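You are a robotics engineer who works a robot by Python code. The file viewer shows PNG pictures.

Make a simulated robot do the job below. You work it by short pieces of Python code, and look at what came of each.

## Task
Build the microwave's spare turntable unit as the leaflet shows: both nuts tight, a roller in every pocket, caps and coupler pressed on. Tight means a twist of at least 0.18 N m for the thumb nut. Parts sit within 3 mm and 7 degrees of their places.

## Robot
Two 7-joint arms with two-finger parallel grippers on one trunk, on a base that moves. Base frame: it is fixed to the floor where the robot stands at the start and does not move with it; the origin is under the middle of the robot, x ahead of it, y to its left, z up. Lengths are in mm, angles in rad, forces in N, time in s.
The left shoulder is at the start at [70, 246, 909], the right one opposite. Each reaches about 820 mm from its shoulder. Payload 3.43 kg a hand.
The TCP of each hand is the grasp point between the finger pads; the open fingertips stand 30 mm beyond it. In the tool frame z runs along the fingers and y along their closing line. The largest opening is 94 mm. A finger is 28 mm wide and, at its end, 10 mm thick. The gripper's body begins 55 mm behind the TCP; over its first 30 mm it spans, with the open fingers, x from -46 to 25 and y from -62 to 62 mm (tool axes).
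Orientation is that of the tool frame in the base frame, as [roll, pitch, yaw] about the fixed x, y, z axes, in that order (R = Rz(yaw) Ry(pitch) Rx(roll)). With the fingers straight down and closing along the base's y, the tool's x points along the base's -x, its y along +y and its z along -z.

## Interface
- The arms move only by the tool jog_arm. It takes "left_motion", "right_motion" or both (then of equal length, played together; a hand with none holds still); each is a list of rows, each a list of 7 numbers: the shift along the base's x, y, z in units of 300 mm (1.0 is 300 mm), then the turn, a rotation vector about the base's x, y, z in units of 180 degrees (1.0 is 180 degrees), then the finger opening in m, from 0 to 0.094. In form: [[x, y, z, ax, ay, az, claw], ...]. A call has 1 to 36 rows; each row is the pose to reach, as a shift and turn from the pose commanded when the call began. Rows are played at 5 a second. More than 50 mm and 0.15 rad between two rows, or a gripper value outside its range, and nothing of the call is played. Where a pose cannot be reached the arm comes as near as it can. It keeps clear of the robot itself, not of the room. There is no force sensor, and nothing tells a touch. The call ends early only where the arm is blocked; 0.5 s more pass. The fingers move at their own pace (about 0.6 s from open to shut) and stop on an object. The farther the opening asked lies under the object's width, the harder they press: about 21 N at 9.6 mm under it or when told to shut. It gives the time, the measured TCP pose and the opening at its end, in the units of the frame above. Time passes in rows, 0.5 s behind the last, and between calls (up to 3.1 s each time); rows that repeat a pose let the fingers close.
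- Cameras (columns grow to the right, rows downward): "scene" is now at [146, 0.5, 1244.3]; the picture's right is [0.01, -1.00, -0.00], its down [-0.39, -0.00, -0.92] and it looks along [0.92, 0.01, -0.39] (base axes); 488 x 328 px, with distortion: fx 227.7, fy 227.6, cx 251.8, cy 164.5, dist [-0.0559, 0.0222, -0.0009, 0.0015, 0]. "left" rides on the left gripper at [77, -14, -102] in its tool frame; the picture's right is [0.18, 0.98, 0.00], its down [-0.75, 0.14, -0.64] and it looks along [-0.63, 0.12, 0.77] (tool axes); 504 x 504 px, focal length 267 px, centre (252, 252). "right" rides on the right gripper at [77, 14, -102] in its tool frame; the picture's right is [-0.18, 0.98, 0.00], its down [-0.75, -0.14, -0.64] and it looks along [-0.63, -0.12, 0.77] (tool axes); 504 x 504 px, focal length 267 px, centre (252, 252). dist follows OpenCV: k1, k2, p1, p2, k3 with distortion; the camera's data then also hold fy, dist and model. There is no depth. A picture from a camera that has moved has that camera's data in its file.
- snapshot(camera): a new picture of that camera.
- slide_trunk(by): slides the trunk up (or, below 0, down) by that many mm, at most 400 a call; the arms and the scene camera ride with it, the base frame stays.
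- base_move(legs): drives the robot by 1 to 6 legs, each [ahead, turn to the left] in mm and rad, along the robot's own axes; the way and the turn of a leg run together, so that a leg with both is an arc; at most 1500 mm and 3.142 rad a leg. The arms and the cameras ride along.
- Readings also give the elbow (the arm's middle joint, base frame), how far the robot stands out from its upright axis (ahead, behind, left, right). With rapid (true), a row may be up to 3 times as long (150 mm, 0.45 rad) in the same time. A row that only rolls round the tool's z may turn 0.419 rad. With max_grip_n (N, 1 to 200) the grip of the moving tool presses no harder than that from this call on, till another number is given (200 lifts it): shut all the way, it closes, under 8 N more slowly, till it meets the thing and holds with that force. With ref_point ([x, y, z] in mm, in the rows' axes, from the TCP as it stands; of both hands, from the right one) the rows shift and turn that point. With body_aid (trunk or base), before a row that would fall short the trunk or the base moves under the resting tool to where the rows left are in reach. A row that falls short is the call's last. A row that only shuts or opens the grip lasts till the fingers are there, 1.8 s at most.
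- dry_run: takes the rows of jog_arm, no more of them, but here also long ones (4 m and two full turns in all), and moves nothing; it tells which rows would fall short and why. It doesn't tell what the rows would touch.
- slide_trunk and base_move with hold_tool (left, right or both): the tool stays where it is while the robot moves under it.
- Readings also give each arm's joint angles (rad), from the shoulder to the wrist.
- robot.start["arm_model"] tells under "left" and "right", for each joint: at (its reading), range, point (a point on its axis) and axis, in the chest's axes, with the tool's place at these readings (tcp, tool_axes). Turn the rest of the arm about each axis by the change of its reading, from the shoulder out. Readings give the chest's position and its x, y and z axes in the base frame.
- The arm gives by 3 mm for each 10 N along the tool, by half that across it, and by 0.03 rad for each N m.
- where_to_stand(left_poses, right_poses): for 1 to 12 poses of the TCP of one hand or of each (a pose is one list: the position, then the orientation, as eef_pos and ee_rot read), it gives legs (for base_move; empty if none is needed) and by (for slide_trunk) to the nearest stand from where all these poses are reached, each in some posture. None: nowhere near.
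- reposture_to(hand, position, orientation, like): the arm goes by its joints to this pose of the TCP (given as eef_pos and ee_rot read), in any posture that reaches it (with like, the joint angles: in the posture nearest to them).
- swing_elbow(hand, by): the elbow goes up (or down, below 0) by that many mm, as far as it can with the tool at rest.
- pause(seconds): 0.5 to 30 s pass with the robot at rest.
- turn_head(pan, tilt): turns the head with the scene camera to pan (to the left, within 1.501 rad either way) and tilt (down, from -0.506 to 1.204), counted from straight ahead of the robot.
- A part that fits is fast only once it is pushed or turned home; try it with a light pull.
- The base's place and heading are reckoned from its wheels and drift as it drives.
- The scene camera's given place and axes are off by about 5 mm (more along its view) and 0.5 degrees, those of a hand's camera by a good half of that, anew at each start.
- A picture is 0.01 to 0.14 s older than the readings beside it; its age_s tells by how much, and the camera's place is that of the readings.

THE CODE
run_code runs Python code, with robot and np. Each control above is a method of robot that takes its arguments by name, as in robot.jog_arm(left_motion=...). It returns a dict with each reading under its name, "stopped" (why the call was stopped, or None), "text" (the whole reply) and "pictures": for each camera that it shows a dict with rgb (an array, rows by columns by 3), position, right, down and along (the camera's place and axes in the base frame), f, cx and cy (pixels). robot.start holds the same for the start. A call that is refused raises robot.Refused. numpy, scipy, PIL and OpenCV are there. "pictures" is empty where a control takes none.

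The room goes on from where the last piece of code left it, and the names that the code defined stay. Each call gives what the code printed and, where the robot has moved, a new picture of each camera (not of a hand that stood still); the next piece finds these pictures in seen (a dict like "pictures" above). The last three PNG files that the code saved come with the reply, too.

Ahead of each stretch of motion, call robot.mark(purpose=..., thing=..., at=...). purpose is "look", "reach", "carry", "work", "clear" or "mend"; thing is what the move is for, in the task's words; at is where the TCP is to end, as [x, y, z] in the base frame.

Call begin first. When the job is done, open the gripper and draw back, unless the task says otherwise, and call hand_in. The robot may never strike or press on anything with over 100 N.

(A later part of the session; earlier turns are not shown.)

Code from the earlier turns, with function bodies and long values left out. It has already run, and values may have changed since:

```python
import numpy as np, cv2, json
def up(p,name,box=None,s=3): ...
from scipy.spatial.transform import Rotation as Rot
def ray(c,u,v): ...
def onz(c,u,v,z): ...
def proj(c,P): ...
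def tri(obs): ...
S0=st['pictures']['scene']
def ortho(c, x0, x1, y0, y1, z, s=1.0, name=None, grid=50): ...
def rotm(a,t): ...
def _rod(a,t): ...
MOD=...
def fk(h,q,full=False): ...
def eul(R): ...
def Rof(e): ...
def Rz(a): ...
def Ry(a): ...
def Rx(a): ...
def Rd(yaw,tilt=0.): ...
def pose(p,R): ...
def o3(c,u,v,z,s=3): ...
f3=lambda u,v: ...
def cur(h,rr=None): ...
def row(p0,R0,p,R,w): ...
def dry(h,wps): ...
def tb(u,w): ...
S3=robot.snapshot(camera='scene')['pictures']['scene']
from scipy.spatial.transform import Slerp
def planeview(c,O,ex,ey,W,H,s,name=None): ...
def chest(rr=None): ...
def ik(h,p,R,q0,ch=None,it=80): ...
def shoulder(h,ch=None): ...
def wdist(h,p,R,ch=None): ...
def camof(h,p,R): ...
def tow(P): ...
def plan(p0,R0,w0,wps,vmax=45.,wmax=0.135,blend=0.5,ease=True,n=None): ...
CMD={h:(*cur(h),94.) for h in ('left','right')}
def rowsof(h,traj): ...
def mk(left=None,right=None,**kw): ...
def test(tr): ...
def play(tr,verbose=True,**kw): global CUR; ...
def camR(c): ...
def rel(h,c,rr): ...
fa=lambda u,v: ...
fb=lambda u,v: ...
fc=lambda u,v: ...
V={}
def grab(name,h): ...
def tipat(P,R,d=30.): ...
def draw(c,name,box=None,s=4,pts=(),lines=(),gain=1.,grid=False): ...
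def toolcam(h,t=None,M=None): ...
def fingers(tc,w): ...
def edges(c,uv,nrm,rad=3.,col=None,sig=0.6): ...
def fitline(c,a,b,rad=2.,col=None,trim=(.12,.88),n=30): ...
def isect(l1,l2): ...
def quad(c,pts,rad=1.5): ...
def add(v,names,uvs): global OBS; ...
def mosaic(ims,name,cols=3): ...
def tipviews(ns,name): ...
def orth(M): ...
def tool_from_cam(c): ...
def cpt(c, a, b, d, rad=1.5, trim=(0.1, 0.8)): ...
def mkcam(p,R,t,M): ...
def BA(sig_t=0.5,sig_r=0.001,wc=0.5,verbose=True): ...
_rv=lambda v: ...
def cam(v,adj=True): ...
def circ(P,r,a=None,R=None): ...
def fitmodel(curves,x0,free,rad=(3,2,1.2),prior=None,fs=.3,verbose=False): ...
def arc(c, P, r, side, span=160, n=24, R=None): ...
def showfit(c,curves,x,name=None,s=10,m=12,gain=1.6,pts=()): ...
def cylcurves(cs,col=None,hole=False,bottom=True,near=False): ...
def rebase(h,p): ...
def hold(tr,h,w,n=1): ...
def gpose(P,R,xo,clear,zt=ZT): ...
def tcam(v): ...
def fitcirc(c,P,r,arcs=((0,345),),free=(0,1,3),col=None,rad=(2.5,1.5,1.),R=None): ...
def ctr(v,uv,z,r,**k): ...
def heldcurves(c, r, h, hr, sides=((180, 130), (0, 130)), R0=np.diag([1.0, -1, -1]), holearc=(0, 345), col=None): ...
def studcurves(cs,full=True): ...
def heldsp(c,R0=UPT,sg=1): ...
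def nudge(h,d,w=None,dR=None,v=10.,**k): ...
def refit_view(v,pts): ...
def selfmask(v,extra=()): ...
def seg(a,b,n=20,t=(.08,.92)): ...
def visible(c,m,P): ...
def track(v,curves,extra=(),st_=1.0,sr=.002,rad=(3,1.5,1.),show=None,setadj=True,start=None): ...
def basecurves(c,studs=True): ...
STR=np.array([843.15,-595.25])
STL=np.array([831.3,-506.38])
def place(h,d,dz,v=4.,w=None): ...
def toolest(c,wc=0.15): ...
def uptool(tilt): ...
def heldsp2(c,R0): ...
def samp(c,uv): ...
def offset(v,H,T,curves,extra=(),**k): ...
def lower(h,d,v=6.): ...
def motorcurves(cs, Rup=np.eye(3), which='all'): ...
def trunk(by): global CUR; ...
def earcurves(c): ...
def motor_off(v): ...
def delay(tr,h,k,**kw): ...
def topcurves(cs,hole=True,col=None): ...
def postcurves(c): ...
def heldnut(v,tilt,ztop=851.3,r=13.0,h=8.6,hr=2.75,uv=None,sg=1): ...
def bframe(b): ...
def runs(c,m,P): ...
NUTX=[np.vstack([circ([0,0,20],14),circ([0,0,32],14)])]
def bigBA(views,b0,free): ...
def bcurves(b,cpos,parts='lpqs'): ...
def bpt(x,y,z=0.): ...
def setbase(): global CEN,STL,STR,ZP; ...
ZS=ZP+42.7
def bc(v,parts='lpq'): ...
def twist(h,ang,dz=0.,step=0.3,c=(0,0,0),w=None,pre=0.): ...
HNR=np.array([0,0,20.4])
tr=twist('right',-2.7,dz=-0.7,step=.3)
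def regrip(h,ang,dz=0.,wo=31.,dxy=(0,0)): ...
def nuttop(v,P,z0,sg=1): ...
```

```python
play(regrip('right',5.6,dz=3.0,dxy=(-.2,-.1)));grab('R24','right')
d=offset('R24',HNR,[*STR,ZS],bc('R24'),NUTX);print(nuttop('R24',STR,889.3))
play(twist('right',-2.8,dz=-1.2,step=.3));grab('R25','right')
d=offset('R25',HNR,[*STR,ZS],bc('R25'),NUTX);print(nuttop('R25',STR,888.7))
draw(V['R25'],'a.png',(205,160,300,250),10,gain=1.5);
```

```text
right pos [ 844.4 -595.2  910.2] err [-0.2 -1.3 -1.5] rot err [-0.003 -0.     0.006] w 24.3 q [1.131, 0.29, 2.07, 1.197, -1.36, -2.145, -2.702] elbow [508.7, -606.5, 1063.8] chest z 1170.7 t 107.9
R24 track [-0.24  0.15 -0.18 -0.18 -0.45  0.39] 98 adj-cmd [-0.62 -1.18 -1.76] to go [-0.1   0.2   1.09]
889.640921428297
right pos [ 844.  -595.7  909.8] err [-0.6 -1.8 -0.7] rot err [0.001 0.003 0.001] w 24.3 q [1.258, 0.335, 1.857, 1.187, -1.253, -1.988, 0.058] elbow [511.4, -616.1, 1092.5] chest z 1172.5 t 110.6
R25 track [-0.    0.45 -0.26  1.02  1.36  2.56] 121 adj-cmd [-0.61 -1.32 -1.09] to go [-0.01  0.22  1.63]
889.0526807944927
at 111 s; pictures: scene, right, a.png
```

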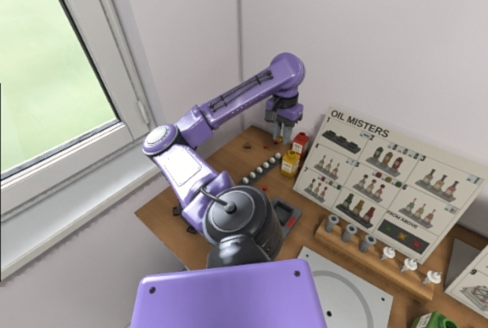

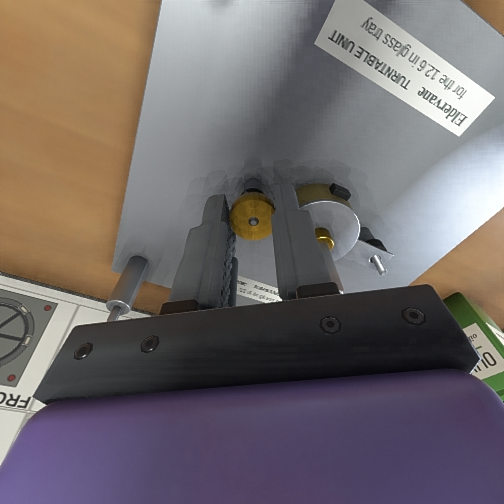

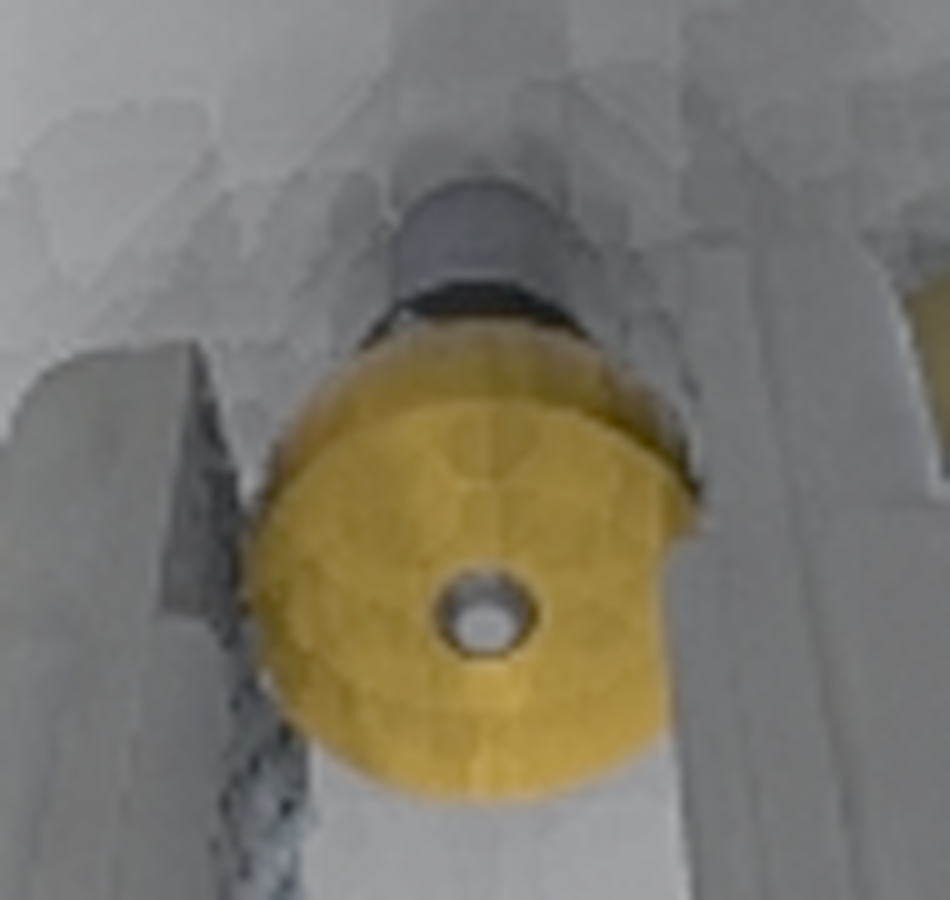

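```python
def chk(v,P,z0):
    h=V[v]['hand'];p,R,x,n=track(v,bc(v),NUTX,st_=2,sr=.01,rad=(4,2,1.2,1));z=nuttop(v,P,z0,1 if h=='right' else -1)
    print(v,'track',x.round(2),n,'tcp',p.round(2),'adj-cmd',(p-V[v]['cmd'][0]).round(2),'lag',Rot.from_matrix(R@V[v]['cmd'][1].T).as_rotvec()[2].round(4),'nut top',round(z,2));return z
play(twist('right',-2.8,dz=-0.4,step=.35),max_grip_n=7);grab('R26','right');chk('R26',STR,888.6)
play(regrip('right',5.6,dz=1.0));grab('R27','right');chk('R27',STR,889)
```

```text
right pos [ 843.7 -595.8  910. ] err [-0.9 -1.9 -0.1] rot err [ 0.004 -0.    -0.001] w 24.9 q [1.428, 0.361, 1.574, 1.189, -1.119, -1.782, 2.789] elbow [514.3, -629.3, 1130.5] chest z 1172.8 t 112.9
R26 track [ 0.38  0.17 -1.06  0.24  2.28  1.47] 130 tcp [ 844.19 -595.55  908.73] adj-cmd [-0.43 -1.64 -1.36] lag 0.0006 nut top 888.67
right pos [ 844.7 -593.4  909.4] err [ 0.1  0.5 -1.7] rot err [-0.001 -0.     0.002] w 25.3 q [1.131, 0.286, 2.073, 1.19, -1.36, -2.143, -2.702] elbow [513.0, -604.3, 1063.6] chest z 1170.9 t 117.9
R27 track [ 0.16 -1.16  0.37  1.56 -2.04  0.57] 99 tcp [ 844.93 -594.75  909.64] adj-cmd [ 0.31 -0.84 -1.44] lag 0.0012 nut top 888.96
at 118 s; pictures: scene, right
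```

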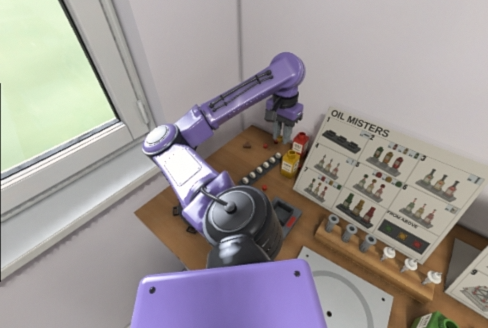

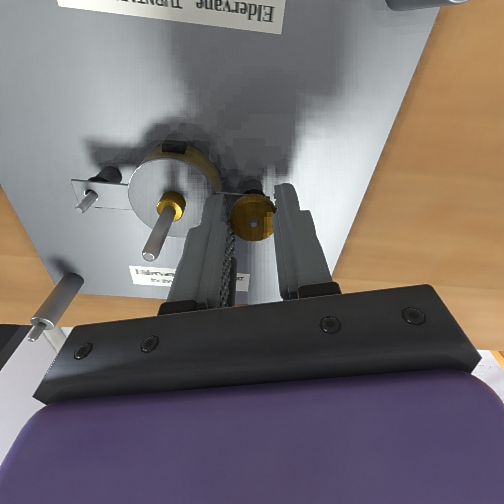

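```python
play(twist('right',-2.8,dz=-0.9,step=.35));grab('R28','right');z=chk('R28',STR,888.4)
if z<888.52:
    play(twist('right',-2.8,dz=-0.4,step=.35));grab('R29','right');z=chk('R29',STR,888)
```

```text
right pos [ 844.4 -594.1  908.4] err [-0.2 -0.2 -1.8] rot err [-0.003  0.    -0.   ] w 24.8 q [1.264, 0.34, 1.843, 1.194, -1.255, -1.976, 0.059] elbow [511.7, -619.2, 1093.6] chest z 1171.9 t 120.4
R28 track [ 0.14 -0.33  0.51  1.13  1.08  1.17] 118 tcp [ 844.53 -594.57  908.98] adj-cmd [-0.09 -0.66 -1.21] lag 0.0003 nut top 888.3
right pos [ 843.1 -596.   908.5] err [-1.5 -2.1 -1.3] rot err [-0.004  0.    -0.003] w 24.3 q [1.433, 0.361, 1.566, 1.192, -1.121, -1.78, 2.794] elbow [511.7, -630.4, 1135.2] chest z 1172.0 t 122.8
R29 track [ 0.56  0.16 -0.12 -1.68  2.67  1.01] 128 tcp [ 843.66 -595.78  908.27] adj-cmd [-0.96 -1.87 -1.52] lag -0.0013 nut top 887.72
at 123 s; pictures: scene, right
```

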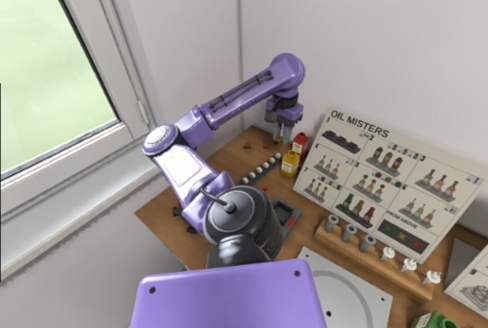

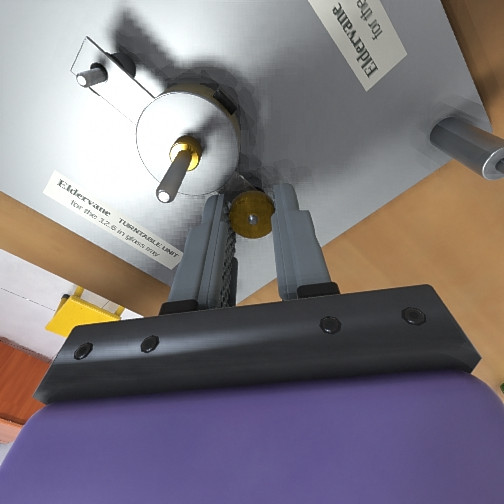

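```python
play(regrip('right',5.6,dz=0.8));grab('R30','right');chk('R30',STR,888.3)
mosaic([draw(V[v],None,(220,175,290,250),7,gain=1.6) for v in ('R24','R27','R30','R23','R26','R29')],'a.png',3)
```

```text
right pos [ 844.2 -595.1  909. ] err [-0.4 -1.2 -1.6] rot err [-0.003  0.002  0.002] w 25.3 q [1.129, 0.284, 2.072, 1.189, -1.367, -2.14, -2.705] elbow [510.4, -601.0, 1062.8] chest z 1171.1 t 127.6
R30 track [ 0.21  0.5  -0.28  0.73 -2.56  1.33] 99 tcp [ 844.74 -594.63  908.54] adj-cmd [ 0.12 -0.72 -2.04] lag 0.0031 nut top 888.35
at 128 s; pictures: scene, right, a.png
```

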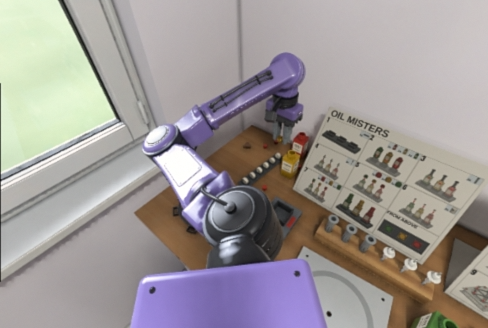

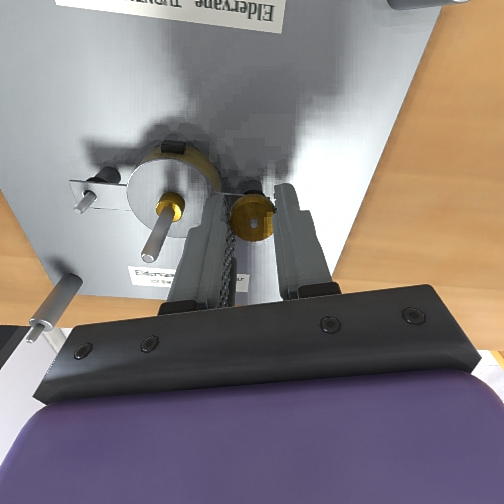

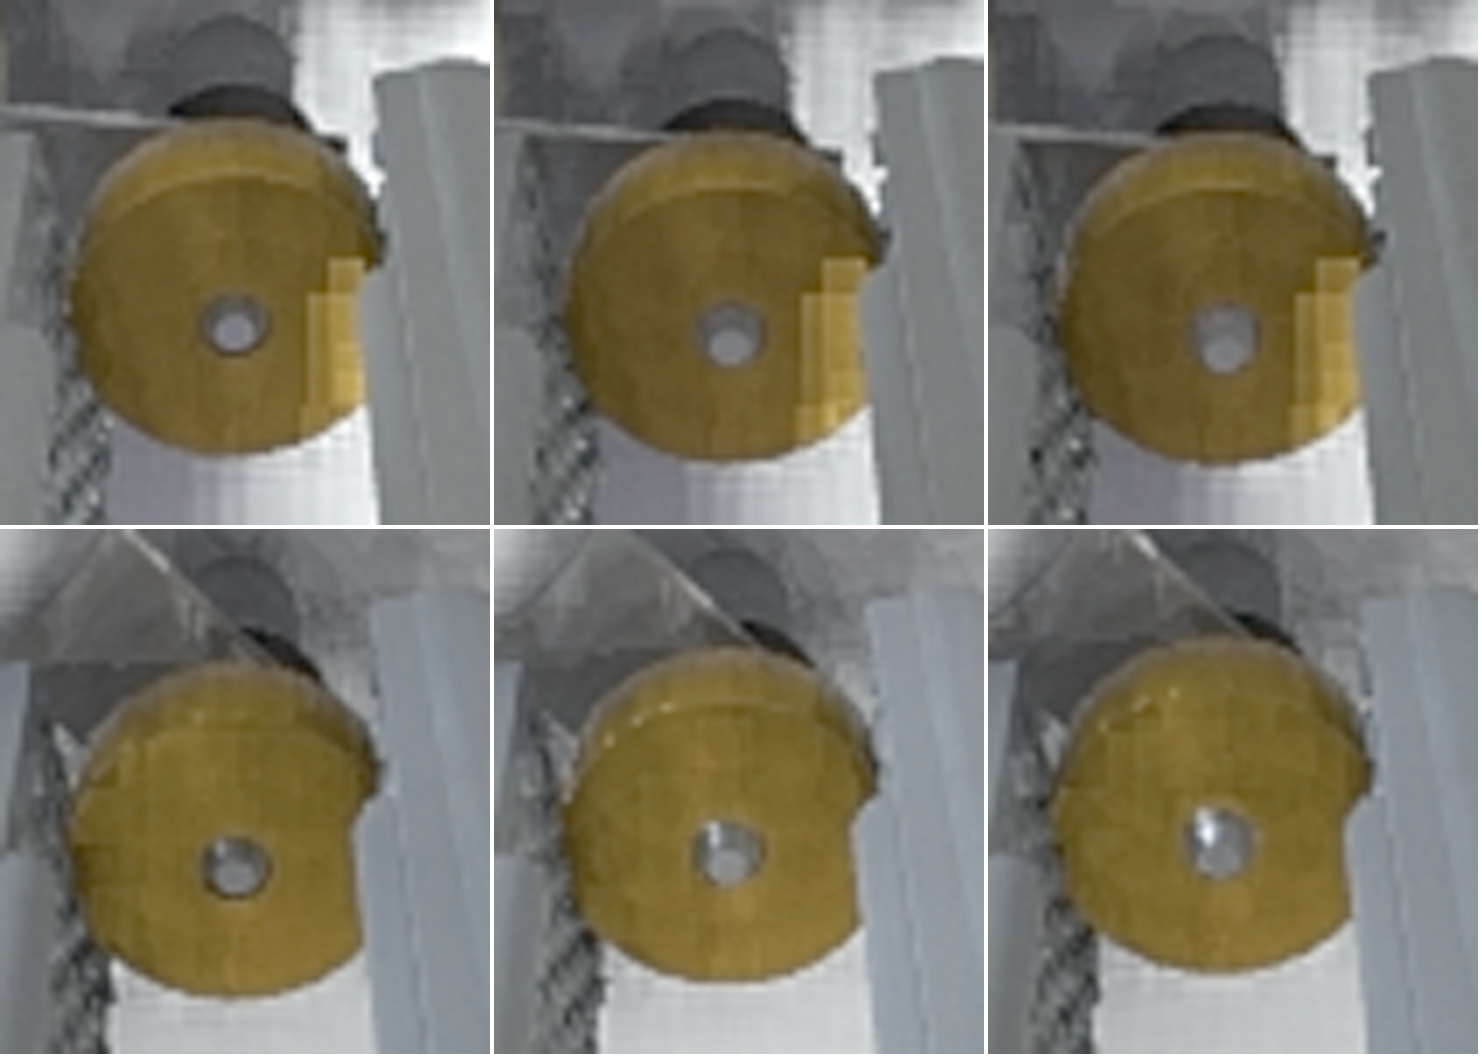

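```python
play(twist('right',-2.8,dz=-0.6,step=.35));grab('R31','right');z=chk('R31',STR,887.8)
mosaic([draw(V[v],None,(220,175,290,250),7,gain=1.3) for v in ('R25','R28','R31')],'a.png',3)
```

```text
right pos [ 844.  -594.7  909.2] err [-0.6 -0.8 -0.8] rot err [-0.002  0.003  0.002] w 24.4 q [1.258, 0.339, 1.852, 1.194, -1.258, -1.981, 0.059] elbow [511.0, -618.2, 1092.8] chest z 1171.6 t 131.0
R31 track [ 0.94  0.41 -0.76 -0.02 -0.15  0.79] 119 tcp [ 845.06 -594.09  908.37] adj-cmd [ 0.44 -0.18 -1.61] lag 0.002 nut top 887.68
at 131 s; pictures: scene, right, a.png
```

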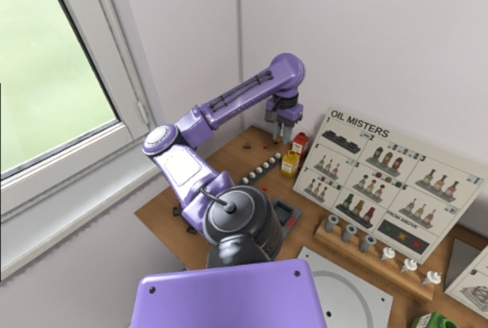

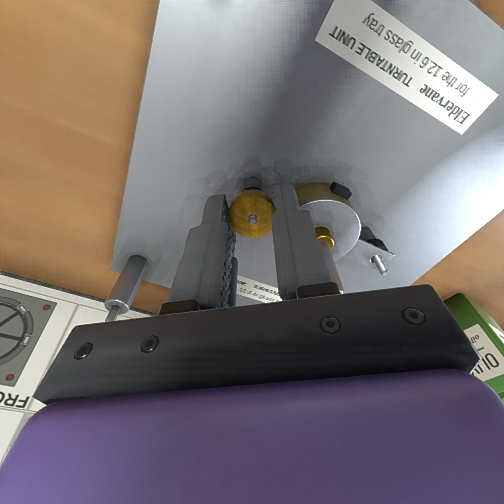

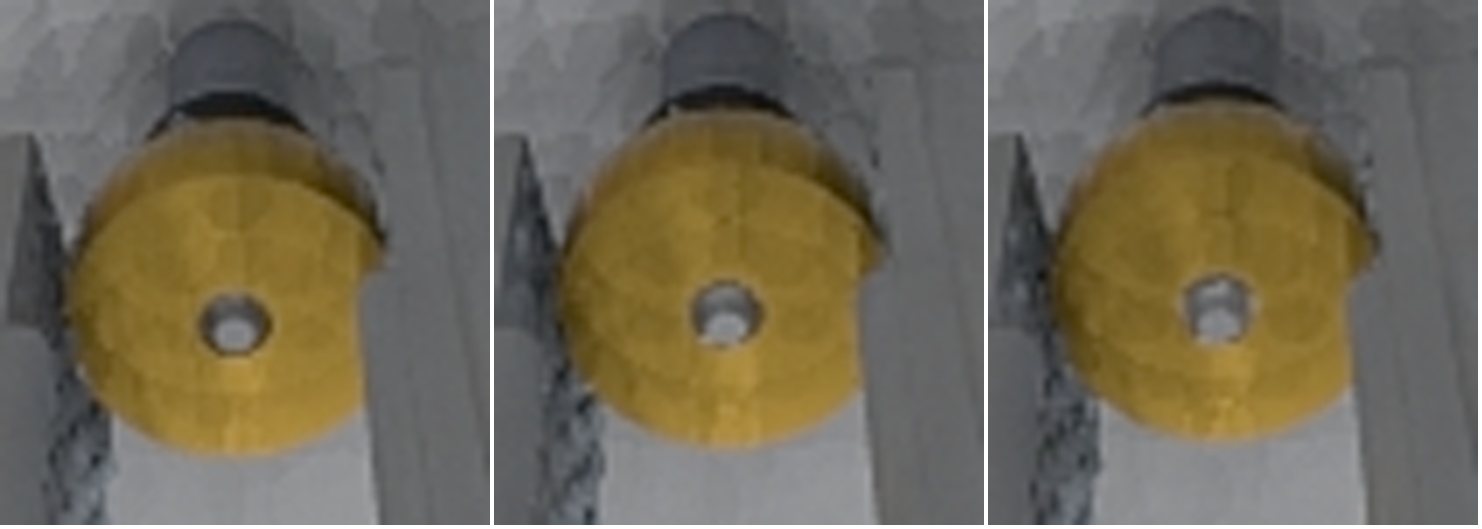

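```python
play(twist('right',-2.8,dz=-0.3,step=.35));grab('R32','right');z=chk('R32',STR,887.2)
play(regrip('right',5.6,dz=0.6));grab('R33','right');chk('R33',STR,887.7)
mosaic([draw(V[v],None,(220,175,290,250),7,gain=1.6) for v in ('R27','R30','R33','R26','R29','R32')],'a.png',3)
```

```text
right pos [ 843.9 -593.2  910.1] err [-0.7  0.7  0.4] rot err [0.    0.001 0.001] w 24.9 q [1.447, 0.363, 1.553, 1.196, -1.105, -1.773, 2.787] elbow [509.2, -626.7, 1135.5] chest z 1170.1 t 133.2
R32 track [ 0.45 -0.88 -0.97 -1.58  1.77  1.29] 128 tcp [ 844.36 -594.34  908.95] adj-cmd [-0.26 -0.43 -0.73] lag 0.0034 nut top 887.39
right pos [ 844.9 -593.4  909.7] err [ 0.3  0.5 -0.6] rot err [-0.001 -0.001 -0.   ] w 24.9 q [1.119, 0.283, 2.091, 1.194, -1.372, -2.154, -2.7] elbow [511.4, -604.5, 1064.2] chest z 1173.2 t 138.6
R33 track [-0.5  -1.19  0.58  1.17 -1.66  1.78] 99 tcp [ 844.43 -594.88  910.19] adj-cmd [-0.19 -0.96 -0.1 ] lag 0.0014 nut top 888.05
at 139 s; pictures: scene, right, a.png
```

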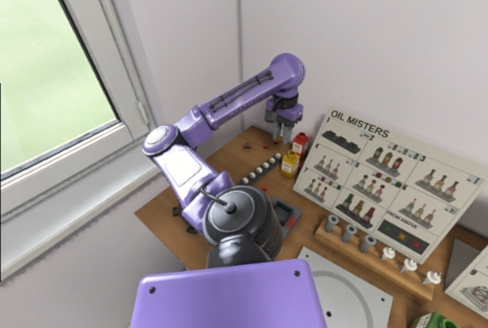

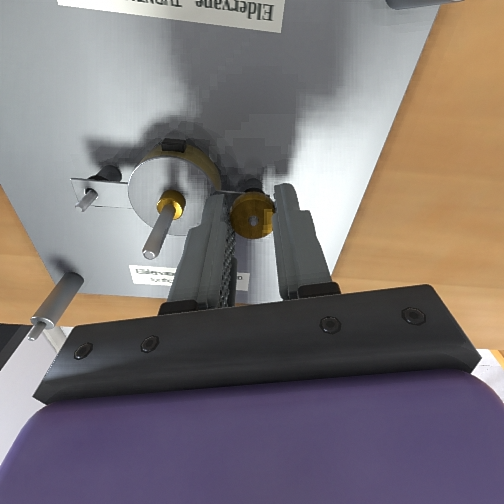

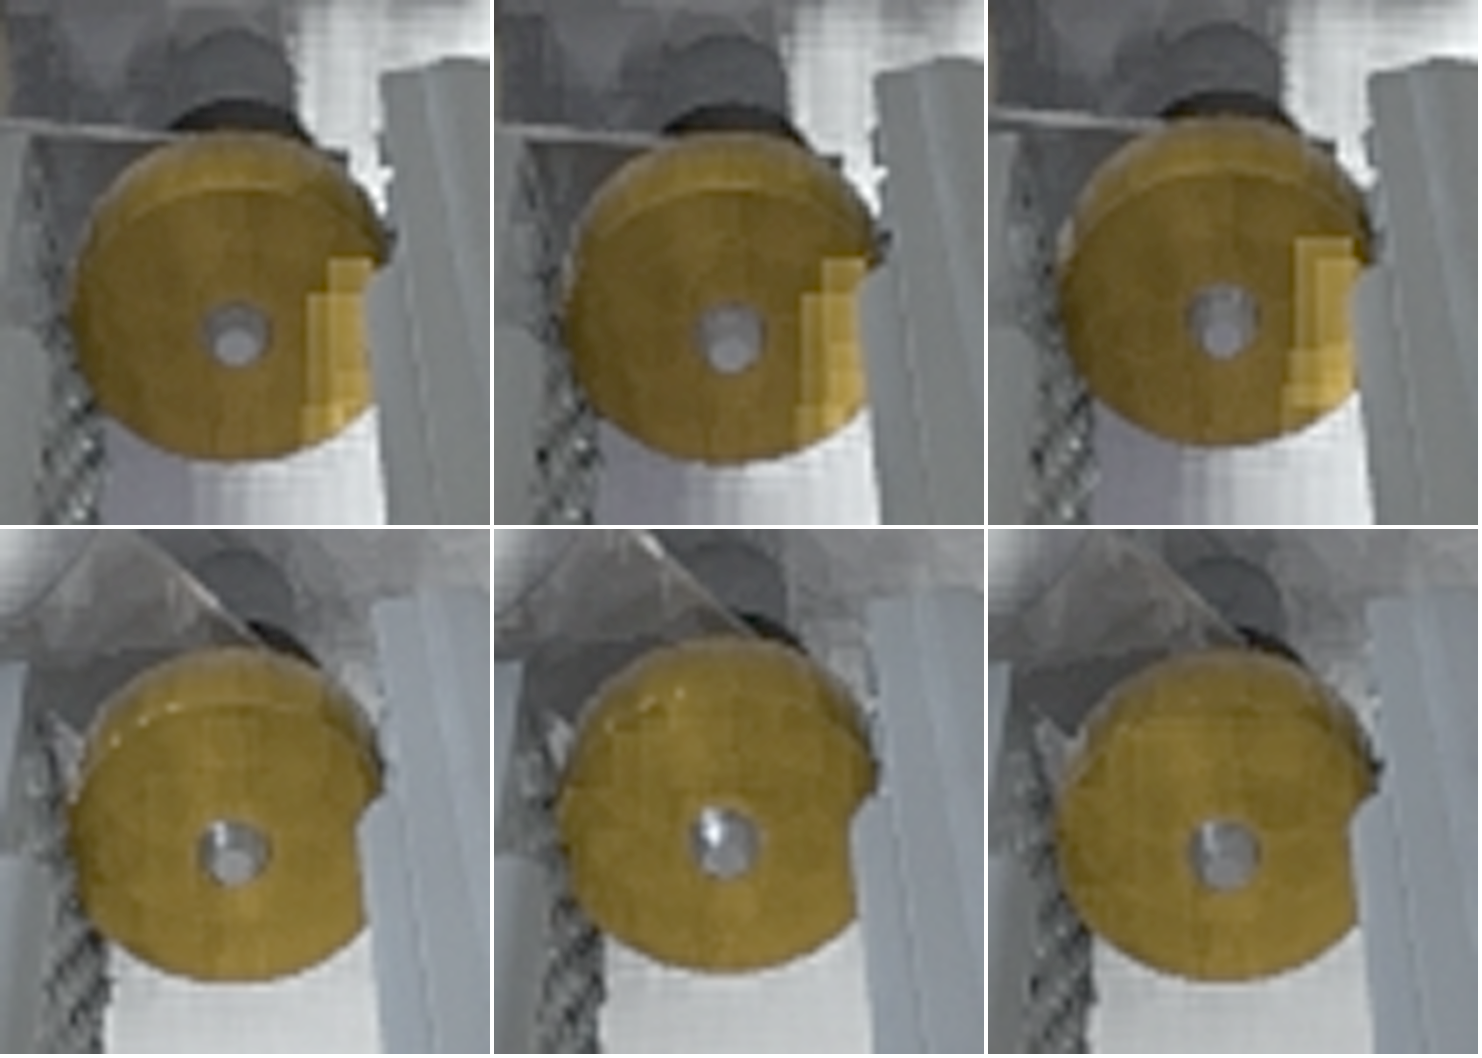

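```python
p,R,w=CMD['right']
tr=twist('right',-0.35,pre=-2.0,step=.12);tr['right']=[(p,R,0),(p,R,0)]+tr['right']
play(tr,max_grip_n=200);grab('R34','right');chk('R34',STR,888)
```

```text
right pos [ 844.6 -593.6  909.2] err [-0.   0.3  0.9] rot err [-0.003 -0.002  0.008] w 23.9 q [1.138, 0.291, 2.058, 1.194, -1.36, -2.129, -2.361] elbow [512.3, -604.0, 1066.6] chest z 1173.0 t 140.5
R34 track [-0.32 -1.34  0.13  0.57  0.09  2.89] 100 tcp [ 844.28 -595.11  909.46] adj-cmd [-0.34 -1.19  1.18] lag 0.0092 nut top 887.59
at 140 s; pictures: scene, right
```

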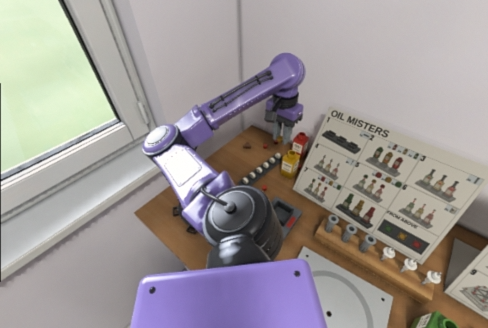

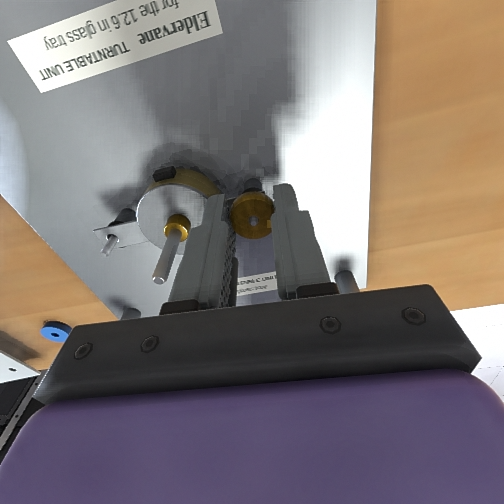

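```python
play(twist('right',-0.45,step=.15));grab('R35','right');chk('R35',STR,887.6)
```

```text
right pos [ 843.8 -595.5  910.2] err [-0.8 -1.6  1.9] rot err [-0.007  0.001  0.007] w 23.9 q [1.148, 0.295, 2.037, 1.192, -1.354, -2.114, -1.916] elbow [509.1, -607.8, 1063.5] chest z 1173.0 t 141.7
R35 track [ 0.5   0.22 -0.43 -0.8   0.81  2.54] 141 tcp [ 844.44 -595.16  909.37] adj-cmd [-0.18 -1.25  1.08] lag 0.01 nut top 887.47
at 142 s; pictures: scene, right
```

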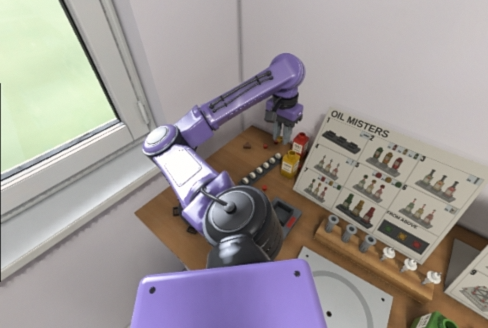

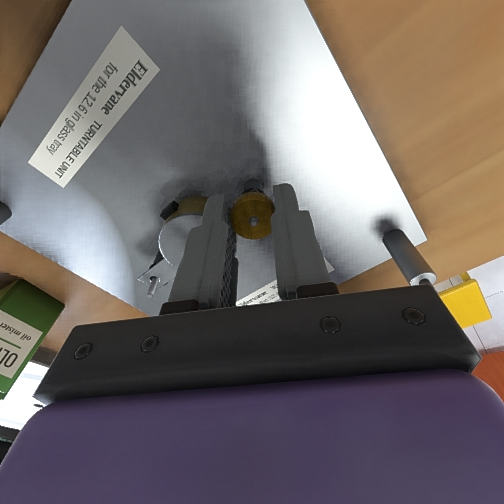

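```python
def S_(c,u,v,s=3): return (c,(u+.5)/s-.5,(v+.5)/s-.5)
print('hole BR',tri([(cam('L1'),326.5,39.5),(cam('R13'),406.5,268.7),(cam('R12'),493.6,246.2)]))
for z in (857,):
    print([o3(S3,*q,z).round(1) for q in ((544,726),(714,893),(325,922),(521,908),(752,890))])
    print([o3(S0,*q,z).round(1) for q in ((882,690),(1083,658),(935,614),(868,708),(1113,668))])
# gripper housing from the hand picture
tl=tcam('L17')
for uv in ((78,287),(435,331),(25,362),(479,405),(35,378),(465,412)):
    o,d_=ray(tl,*uv);print(uv,(o+d_*(25-o[0])/d_[0]).round(1))
def Rh(yaw,up=True,pitch=0.,roll=0.):
    z=np.array([1.,0,0]);y=np.array([0,0,1.]) if up else np.array([0,0,-1.]);return Rz(yaw)@Ry(pitch)@Rx(roll)@np.array([np.cross(y,z),y,z]).T
ch=chest();cp,cR=ch
rng=np.random.default_rng(0)
def sols(h,p,R,ch,n=40):
    out=[]
    for k in range(n):
        rg=MOD[h]['rng'];q,e1,e2=ik(h,p,R,rg[:,0]+rng.random(7)*(rg[:,1]-rg[:,0]),ch)
        if e1<.5 and e2<.003: out.append(q)
    return out
for up in (True,False):
    for nm,p,yaw in (('grip',[613,-210,857],0.27),('set',[709,-567,893],0.132)):
        R=Rh(yaw,up);ss=sols('right',p,R,ch);print(up,nm,len(ss))
        for q in sorted(ss,key=lambda q:-np.min(np.minimum(q-MOD['right']['rng'][:,0],MOD['right']['rng'][:,1]-q)))[:2]: print('   ',q.round(2),(cp+cR@fk('right',q,True)[2][3]).round())
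```

```text
hole BR (array([ 852.554, -252.211,  859.724]), [0.93, 1.01, 0.57])
[array([ 855.3, -253.5,  857. ]), array([ 659.3, -297. ,  857. ]), array([811.4, -57.9, 857. ]), array([ 735.2, -177.7,  857. ]), array([ 644.1, -320.7,  857. ])]
[array([ 620.3, -105.1,  857. ]), array([ 664.6, -300. ,  857. ]), array([ 739.5, -178.7,  857. ]), array([597.2, -89.7, 857. ]), array([ 649.3, -321.2,  857. ])]
(78, 287) [ 25.  -46.3 -56.6]
(435, 331) [ 25.   45.7 -56.8]
(25, 362) [ 25.  -46.6 -74.9]
(479, 405) [ 25.   45.5 -75.4]
(35, 378) [ 25.  -43.4 -77.5]
(465, 412) [ 25.   41.  -77.1]
True grip 24
    [-0.51  0.59  2.03  2.12 -2.41  0.4   0.43] [ 161. -442.  944.]
    [-0.35  0.64  1.89  2.12 -2.18  0.52  0.22] [ 182. -473.  936.]
True set 21
    [ 1.69  0.9   0.46  2.01 -1.77  1.21  0.87] [ 357. -689. 1170.]
    [ 1.66  0.93  0.5   2.01 -1.78  1.17  0.88] [ 349. -690. 1164.]
False grip 23
    [ 0.73  0.43  0.85  2.12  2.25 -1.51  0.67] [ 408. -580.  958.]
    [ 0.61  0.51  0.96  2.12  2.12 -1.36  0.59] [ 372. -579.  947.]
False set 21
    [ 1.65  0.94  0.52  2.   -1.78  1.16 -2.26] [ 344. -690. 1161.]
    [ 1.29  1.14  0.96  2.   -1.88  0.88 -2.18] [ 288. -681. 1118.]
at 142 s; pictures: none, as the robot has not moved
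```

```python
def mixR(A,B,t): return Slerp([0,1],Rot.from_matrix([A,B]))(t).as_matrix()
p,R,w=CMD['right']
def coverpath(up,gp=np.array([615,-206,858.5]),yaw=0.222,sp=np.array([709,-567.5,891.])):
    y0=-1.44 if up else 1.7;Rg=Rh(yaw,up);Rs=Rh(0.132,up);n=Rg[:,2]
    a=[(p+[0,0,70],R,31),([700,-640,1010],Rd(1.7),31)]+([([660,-640,1010],Rd(0.),31),([640,-620,1000],Rd(-1.44),31)] if up else [])
    a+=[([610,-520,950],mixR(Rd(y0),Rg,.55),30),([575,-350,890],Rg,30),(gp-55*n,Rg,30),(gp,Rg,30)]
    b=[(gp+[0,0,115],Rg,0),([660,-400,975],Rh(0.18,up),0),(sp+[0,0,80],Rs,0),(sp,Rs,0),(sp-50*Rs[:,2],Rs,20)]
    return a,b
for up in (True,False):
    a,b_=coverpath(up)
    p0,R0_,_=CMD['right']
    print(up,len(a),robot.dry_run(right_motion=[row(p0,R0_,*x) for x in a+b_])['text'])
```

```text
True 8 right hand would fall short: row 4, 5, 6, 7, 8, 9, 10, 11, 12, 13 (row 4: joint 3, 6, 7 at its end (1 is at the shoulder); short by 2.0 mm and 0.297 rad; another posture of the arm reaches the last pose; with body_aid the robot looks for a place from which the rows are in reach)
False 6 right hand would fall short: row 3, 4, 5, 6, 7, 8, 9, 10, 11 (row 3: joint 4 at its end (1 is at the shoulder); short by 35.0 mm and 0.192 rad; another posture of the arm reaches the last pose; with body_aid the robot looks for a place from which the rows are in reach)
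at 142 s; pictures: scene
```

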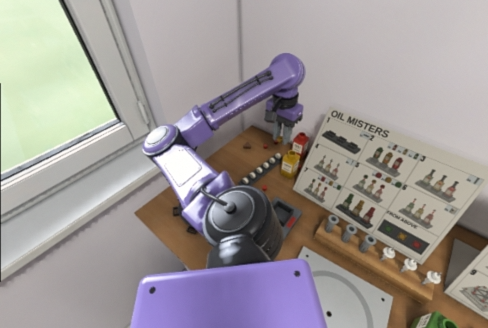

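```python
p,R,w=CMD['right']
robot.mark(purpose="clear",thing="near thumb nut",at=[720,-680,1020])
play({'right':[(p,R,31),(p+[0,0,2],R,31)]});grab('R36','right');chk('R36',STR,888)
HNL=np.array([1.6,-0.05,21.6])-12*uptool(.22)[:,2];RL=Rd(-1.0,0.22);hB=np.array([*STL,ZS+10])-RL@HNL
trr=mk(right=[(p+[0,0,70],R,31,28),([780,-650,1010],Rd(2.2),31),([720,-690,1020],Rd(1.7),31)])
trl=mk(left=[([965,0,1060],Rd(-0.25,0.0),0),([915,-270,1055],Rd(-0.8,0.1),0),(hB+[3,30,75],RL,0),(hB+[0,0,20],RL,0,30),(hB,RL,0,15)])
tr=delay({**trl,**trr},'left',0)
N,t=test(tr);print(N,t,hB)
if 'every row' in t:
    robot.mark(purpose="carry",thing="far thumb nut",at=list(map(float,hB)))
    play(tr);grab('L25','left');grab('R37','right')
    NUTL=[np.vstack([circ([1.6,0,21],14.5,R=uptool(.22)),circ([4,0,33],14.5,R=uptool(.22))])]
    d=offset('L25',HNL,[*STL,ZS+2.5],bc('L25'),NUTL,show='a.png')
    tl=tcam('L25');U=uptool(.22)
    def fn(x):
        Rm=Ry(x[3])@U;P=x[:3]
        return [(tl,arc(tl,P,13,172,105,24,Rm),None,1),(tl,arc(tl,P,13,0,105,24,Rm),None,1),(tl,circ(P,x[4],np.linspace(0,2*np.pi,20),Rm),None,.6)]
    print(fitmodel(fn,[1.6,0,21.6,0,2.75],[0,1,2,4],rad=(2,1.2,1))[0],fitmodel(fn,[1.6,0,21.6,0,2.75],[0,1,2,3,4],rad=(2,1.2,1))[0])
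```

```text
right pos [ 843.7 -595.9  910.4] err [-0.9 -2.   0.1] rot err [-0.008  0.001 -0.002] w 31.3 q [1.15, 0.3, 2.032, 1.196, -1.349, -2.112, -1.904] elbow [507.4, -609.4, 1070.8] chest z 1172.0 t 142.6
R36 track [ 0.58  0.31 -0.6   0.28 -0.03  0.59] 143 tcp [ 844.25 -595.66  909.56] adj-cmd [-0.37 -1.74 -0.73] lag -0.0023 nut top 887.36
21 every row is in reach [ 830.412 -503.06   934.053]
left pos [ 828.4 -502.6  933.9] err [-2.   0.5 -0.2] rot err [0.003 0.003 0.   ] w 24.5 q [1.478, 0.262, 1.539, 1.511, -1.333, -1.648, 1.419] elbow [891.6, -147.0, 1141.7] chest z 1169.3 t 147.2
right pos [ 719.7 -690.4 1019.6] err [-0.3 -0.4 -0.4] rot err [-0.001 -0.004  0.005] w 31.3 q [1.395, 0.822, 1.918, 1.574, -0.892, -2.236, -0.833] elbow [390.8, -685.5, 1140.6] chest z 1169.3 t 147.2
rms 0.163 med 0.084
L25 track [ 0.88 -0.46 -0.54 -1.96  1.85  5.05] 168 adj-cmd [-1.04 -0.08 -0.84] to go [ 1.2   0.02 -6.65]
[ 0.983  0.11  22.647  0.     2.725] [ 1.429  0.024 21.92   0.008  2.72 ]
at 147 s; pictures: scene, right, left, a.png
```

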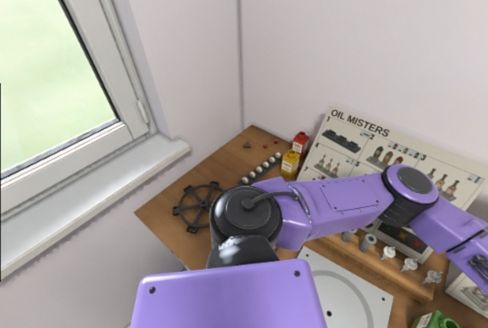

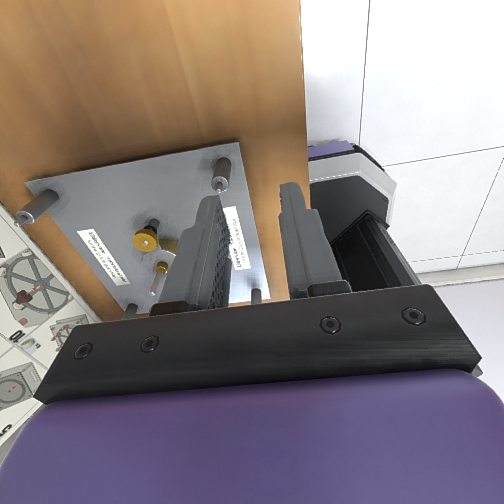

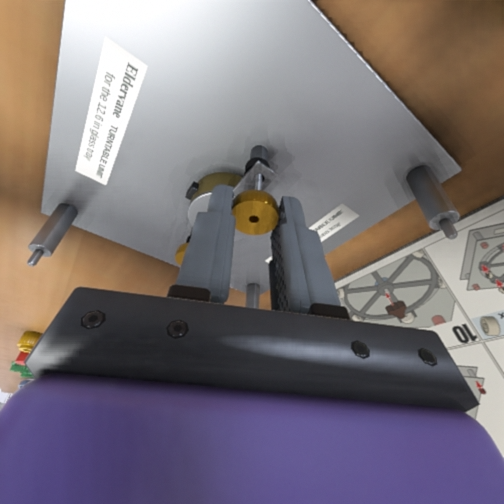

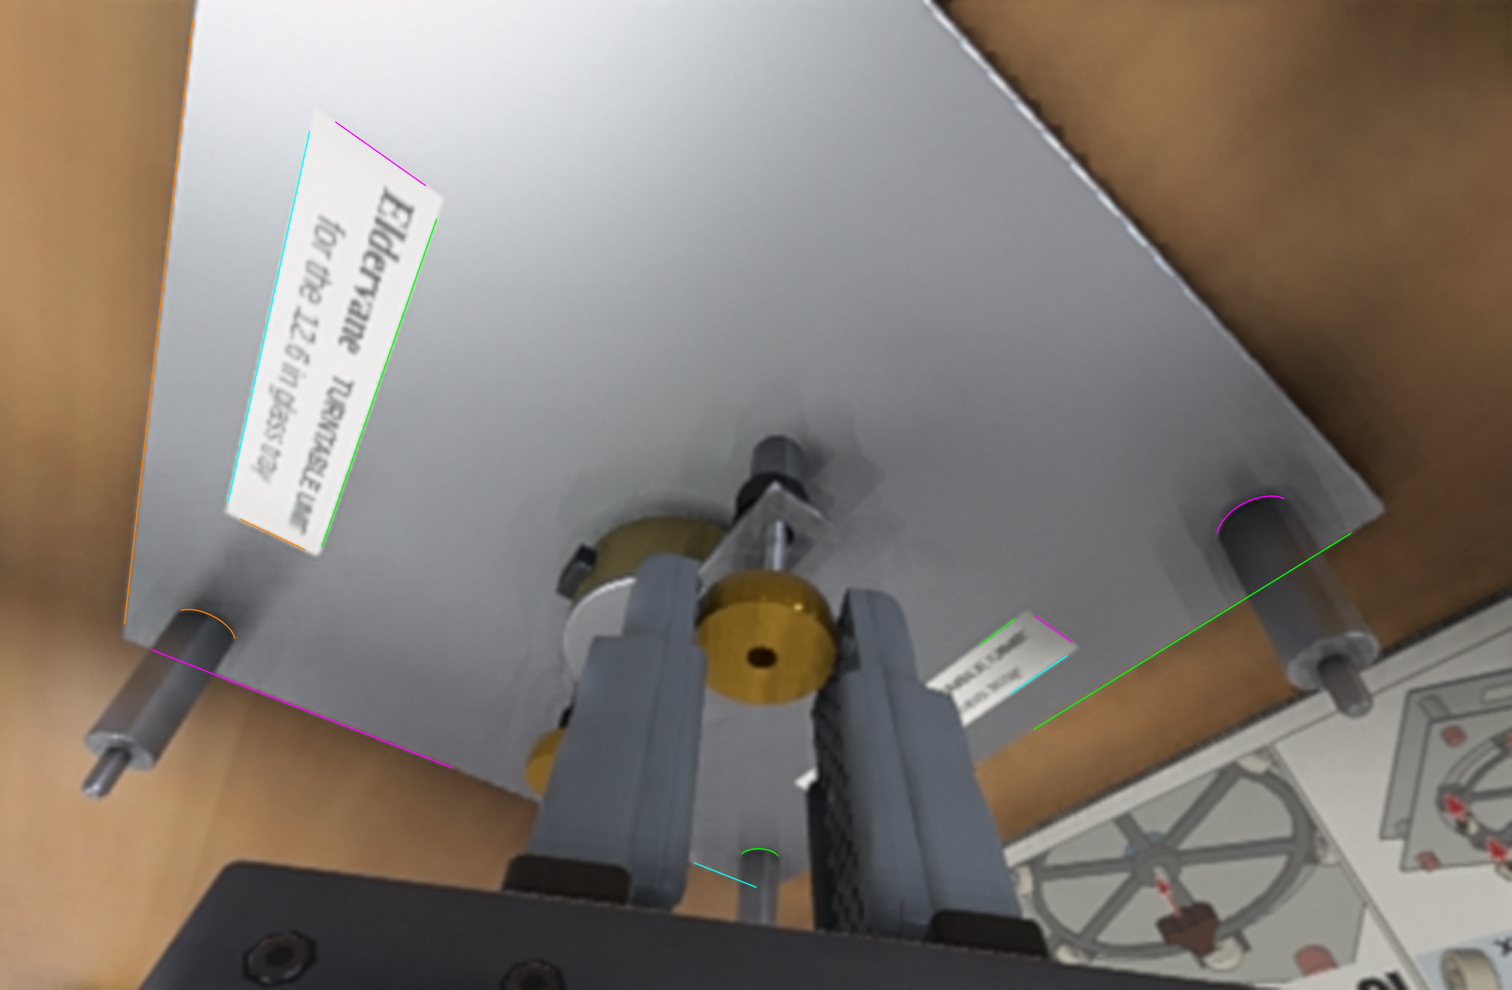

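```python
play(lower('left',d));grab('L26','left')
d=offset('L26',HNL,[*STL,ZS],bc('L26'),NUTL)
if np.linalg.norm(d[:2])<1.3:
    play(place('left',d,-7,v=2.5));grab('L27','left')
    d=offset('L27',HNL,[*STL,ZS],bc('L27'),NUTL)
draw(V[list(V)[-1]],'a.png',(205,150,300,245),10,gain=1.5);
```

```text
left pos [ 830.7 -503.9  925.3] err [-0.9 -0.9 -2.1] rot err [0.004 0.002 0.001] w 24.4 q [1.47, 0.258, 1.531, 1.501, -1.347, -1.632, 1.407] elbow [887.7, -141.9, 1140.8] chest z 1169.3 t 148.3
L26 track [ 0.85  0.33  0.86 -1.97  2.47  4.06] 168 adj-cmd [-0.04 -0.53 -1.09] to go [-1.03  0.44 -2.24]
left pos [ 831.  -502.9  920. ] err [ 0.4 -0.3 -0.4] rot err [0.004 0.002 0.001] w 24.4 q [1.461, 0.258, 1.52, 1.501, -1.361, -1.616, 1.405] elbow [888.3, -143.6, 1139.6] chest z 1169.3 t 149.4
L27 track [-0.16 -0.45 -0.5  -0.32  1.78  5.79] 160 adj-cmd [ 0.17 -0.72 -1.01] to go [-0.22  0.13  4.67]
at 149 s; pictures: scene, left, a.png
```

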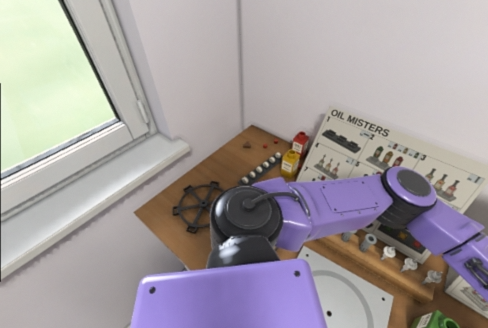

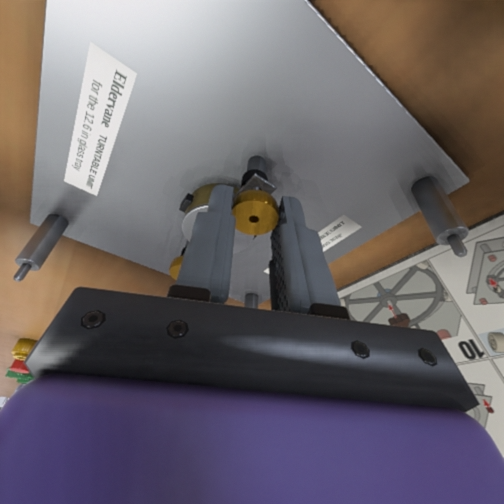

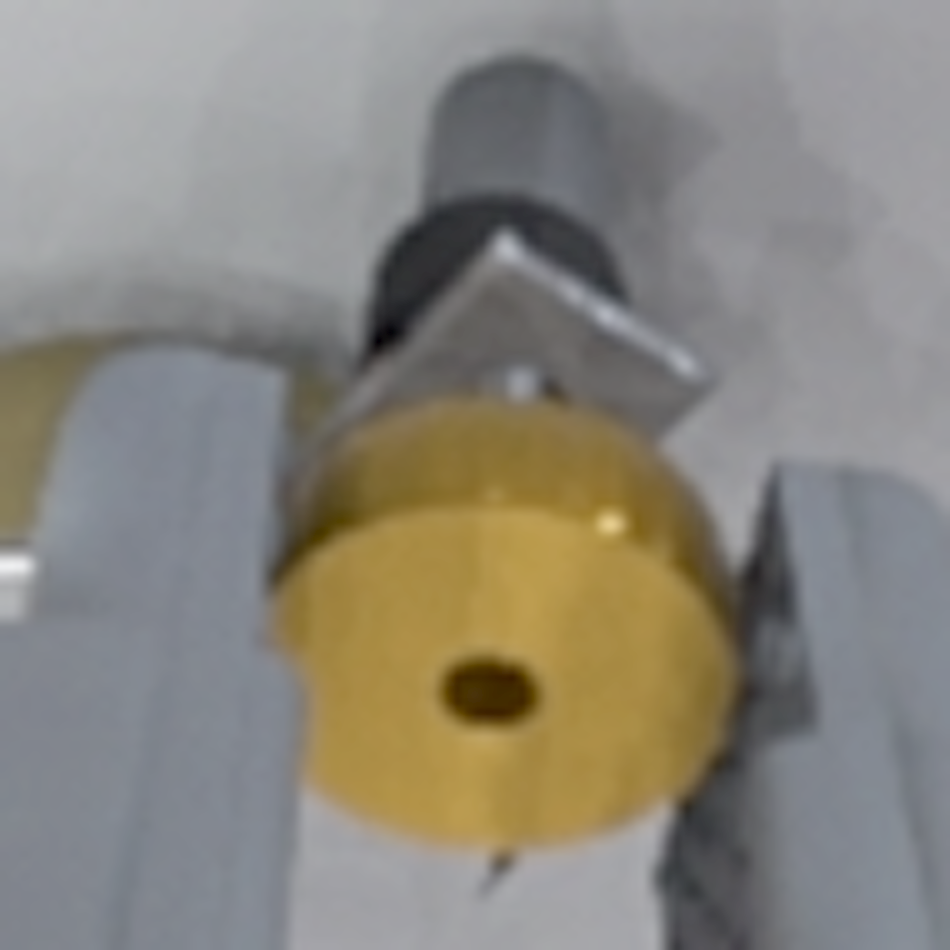

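```python
play(place('left',d,-7.6,v=3));grab('L28','left')
d=offset('L28',HNL,[*STL,ZS],bc('L28'),NUTL)
off=V['L28']['adj'][0]-CMD['left'][0]
if d[2]>10.5:
    p,R,w=CMD['left'];pv=np.array([*STL,912.3])-[0.1,-0.7,-1.0];Y0=0.5
    robot.mark(purpose="work",thing="far thumb nut",at=list(map(float,pv)))
    CMD['left']=(p,R,31);tr=mk(left=[(pv,Rd(-0.8),31)],ease=False);CMD['left']=(p,R,w)
    tr['left']=[(p,R,31)]+tr['left']+[(pv,Rd(y),31) for y in np.linspace(-.8,Y0,5)[1:]]+[(pv,Rd(Y0),31)]
    print(test(tr));play(tr);grab('L29','left');chk('L29',STL,891)
    draw(V['L29'],'a.png',(205,165,300,255),10,gain=1.3);
```

```text
left pos [ 830.1 -502.8  912.3] err [-0.3 -0.3 -0.5] rot err [0.004 0.003 0.   ] w 24.7 q [1.433, 0.257, 1.532, 1.494, -1.388, -1.616, 1.4] elbow [885.1, -143.8, 1128.4] chest z 1169.8 t 150.4
L28 track [ 0.92 -0.31 -0.65 -0.68  2.39  3.9 ] 156 adj-cmd [ 0.56 -0.9  -1.02] to go [-0.31  0.21 12.29]
(9, 'every row is in reach')
left pos [ 832.  -504.5  912.4] err [ 0.   0.5 -0.9] rot err [ 0.003 -0.002 -0.001] w 31.5 q [1.599, 0.12, 1.333, 1.257, -0.984, -1.627, 2.756] elbow [869.0, -176.9, 1169.0] chest z 1169.3 t 152.9
L29 track [ 0.19  0.03  0.13 -2.82  1.49  4.68] 114 tcp [ 832.24 -504.6   912.62] adj-cmd [ 0.26  0.44 -0.68] lag 0.0051 nut top 890.8
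at 153 s; pictures: scene, left, a.png
```

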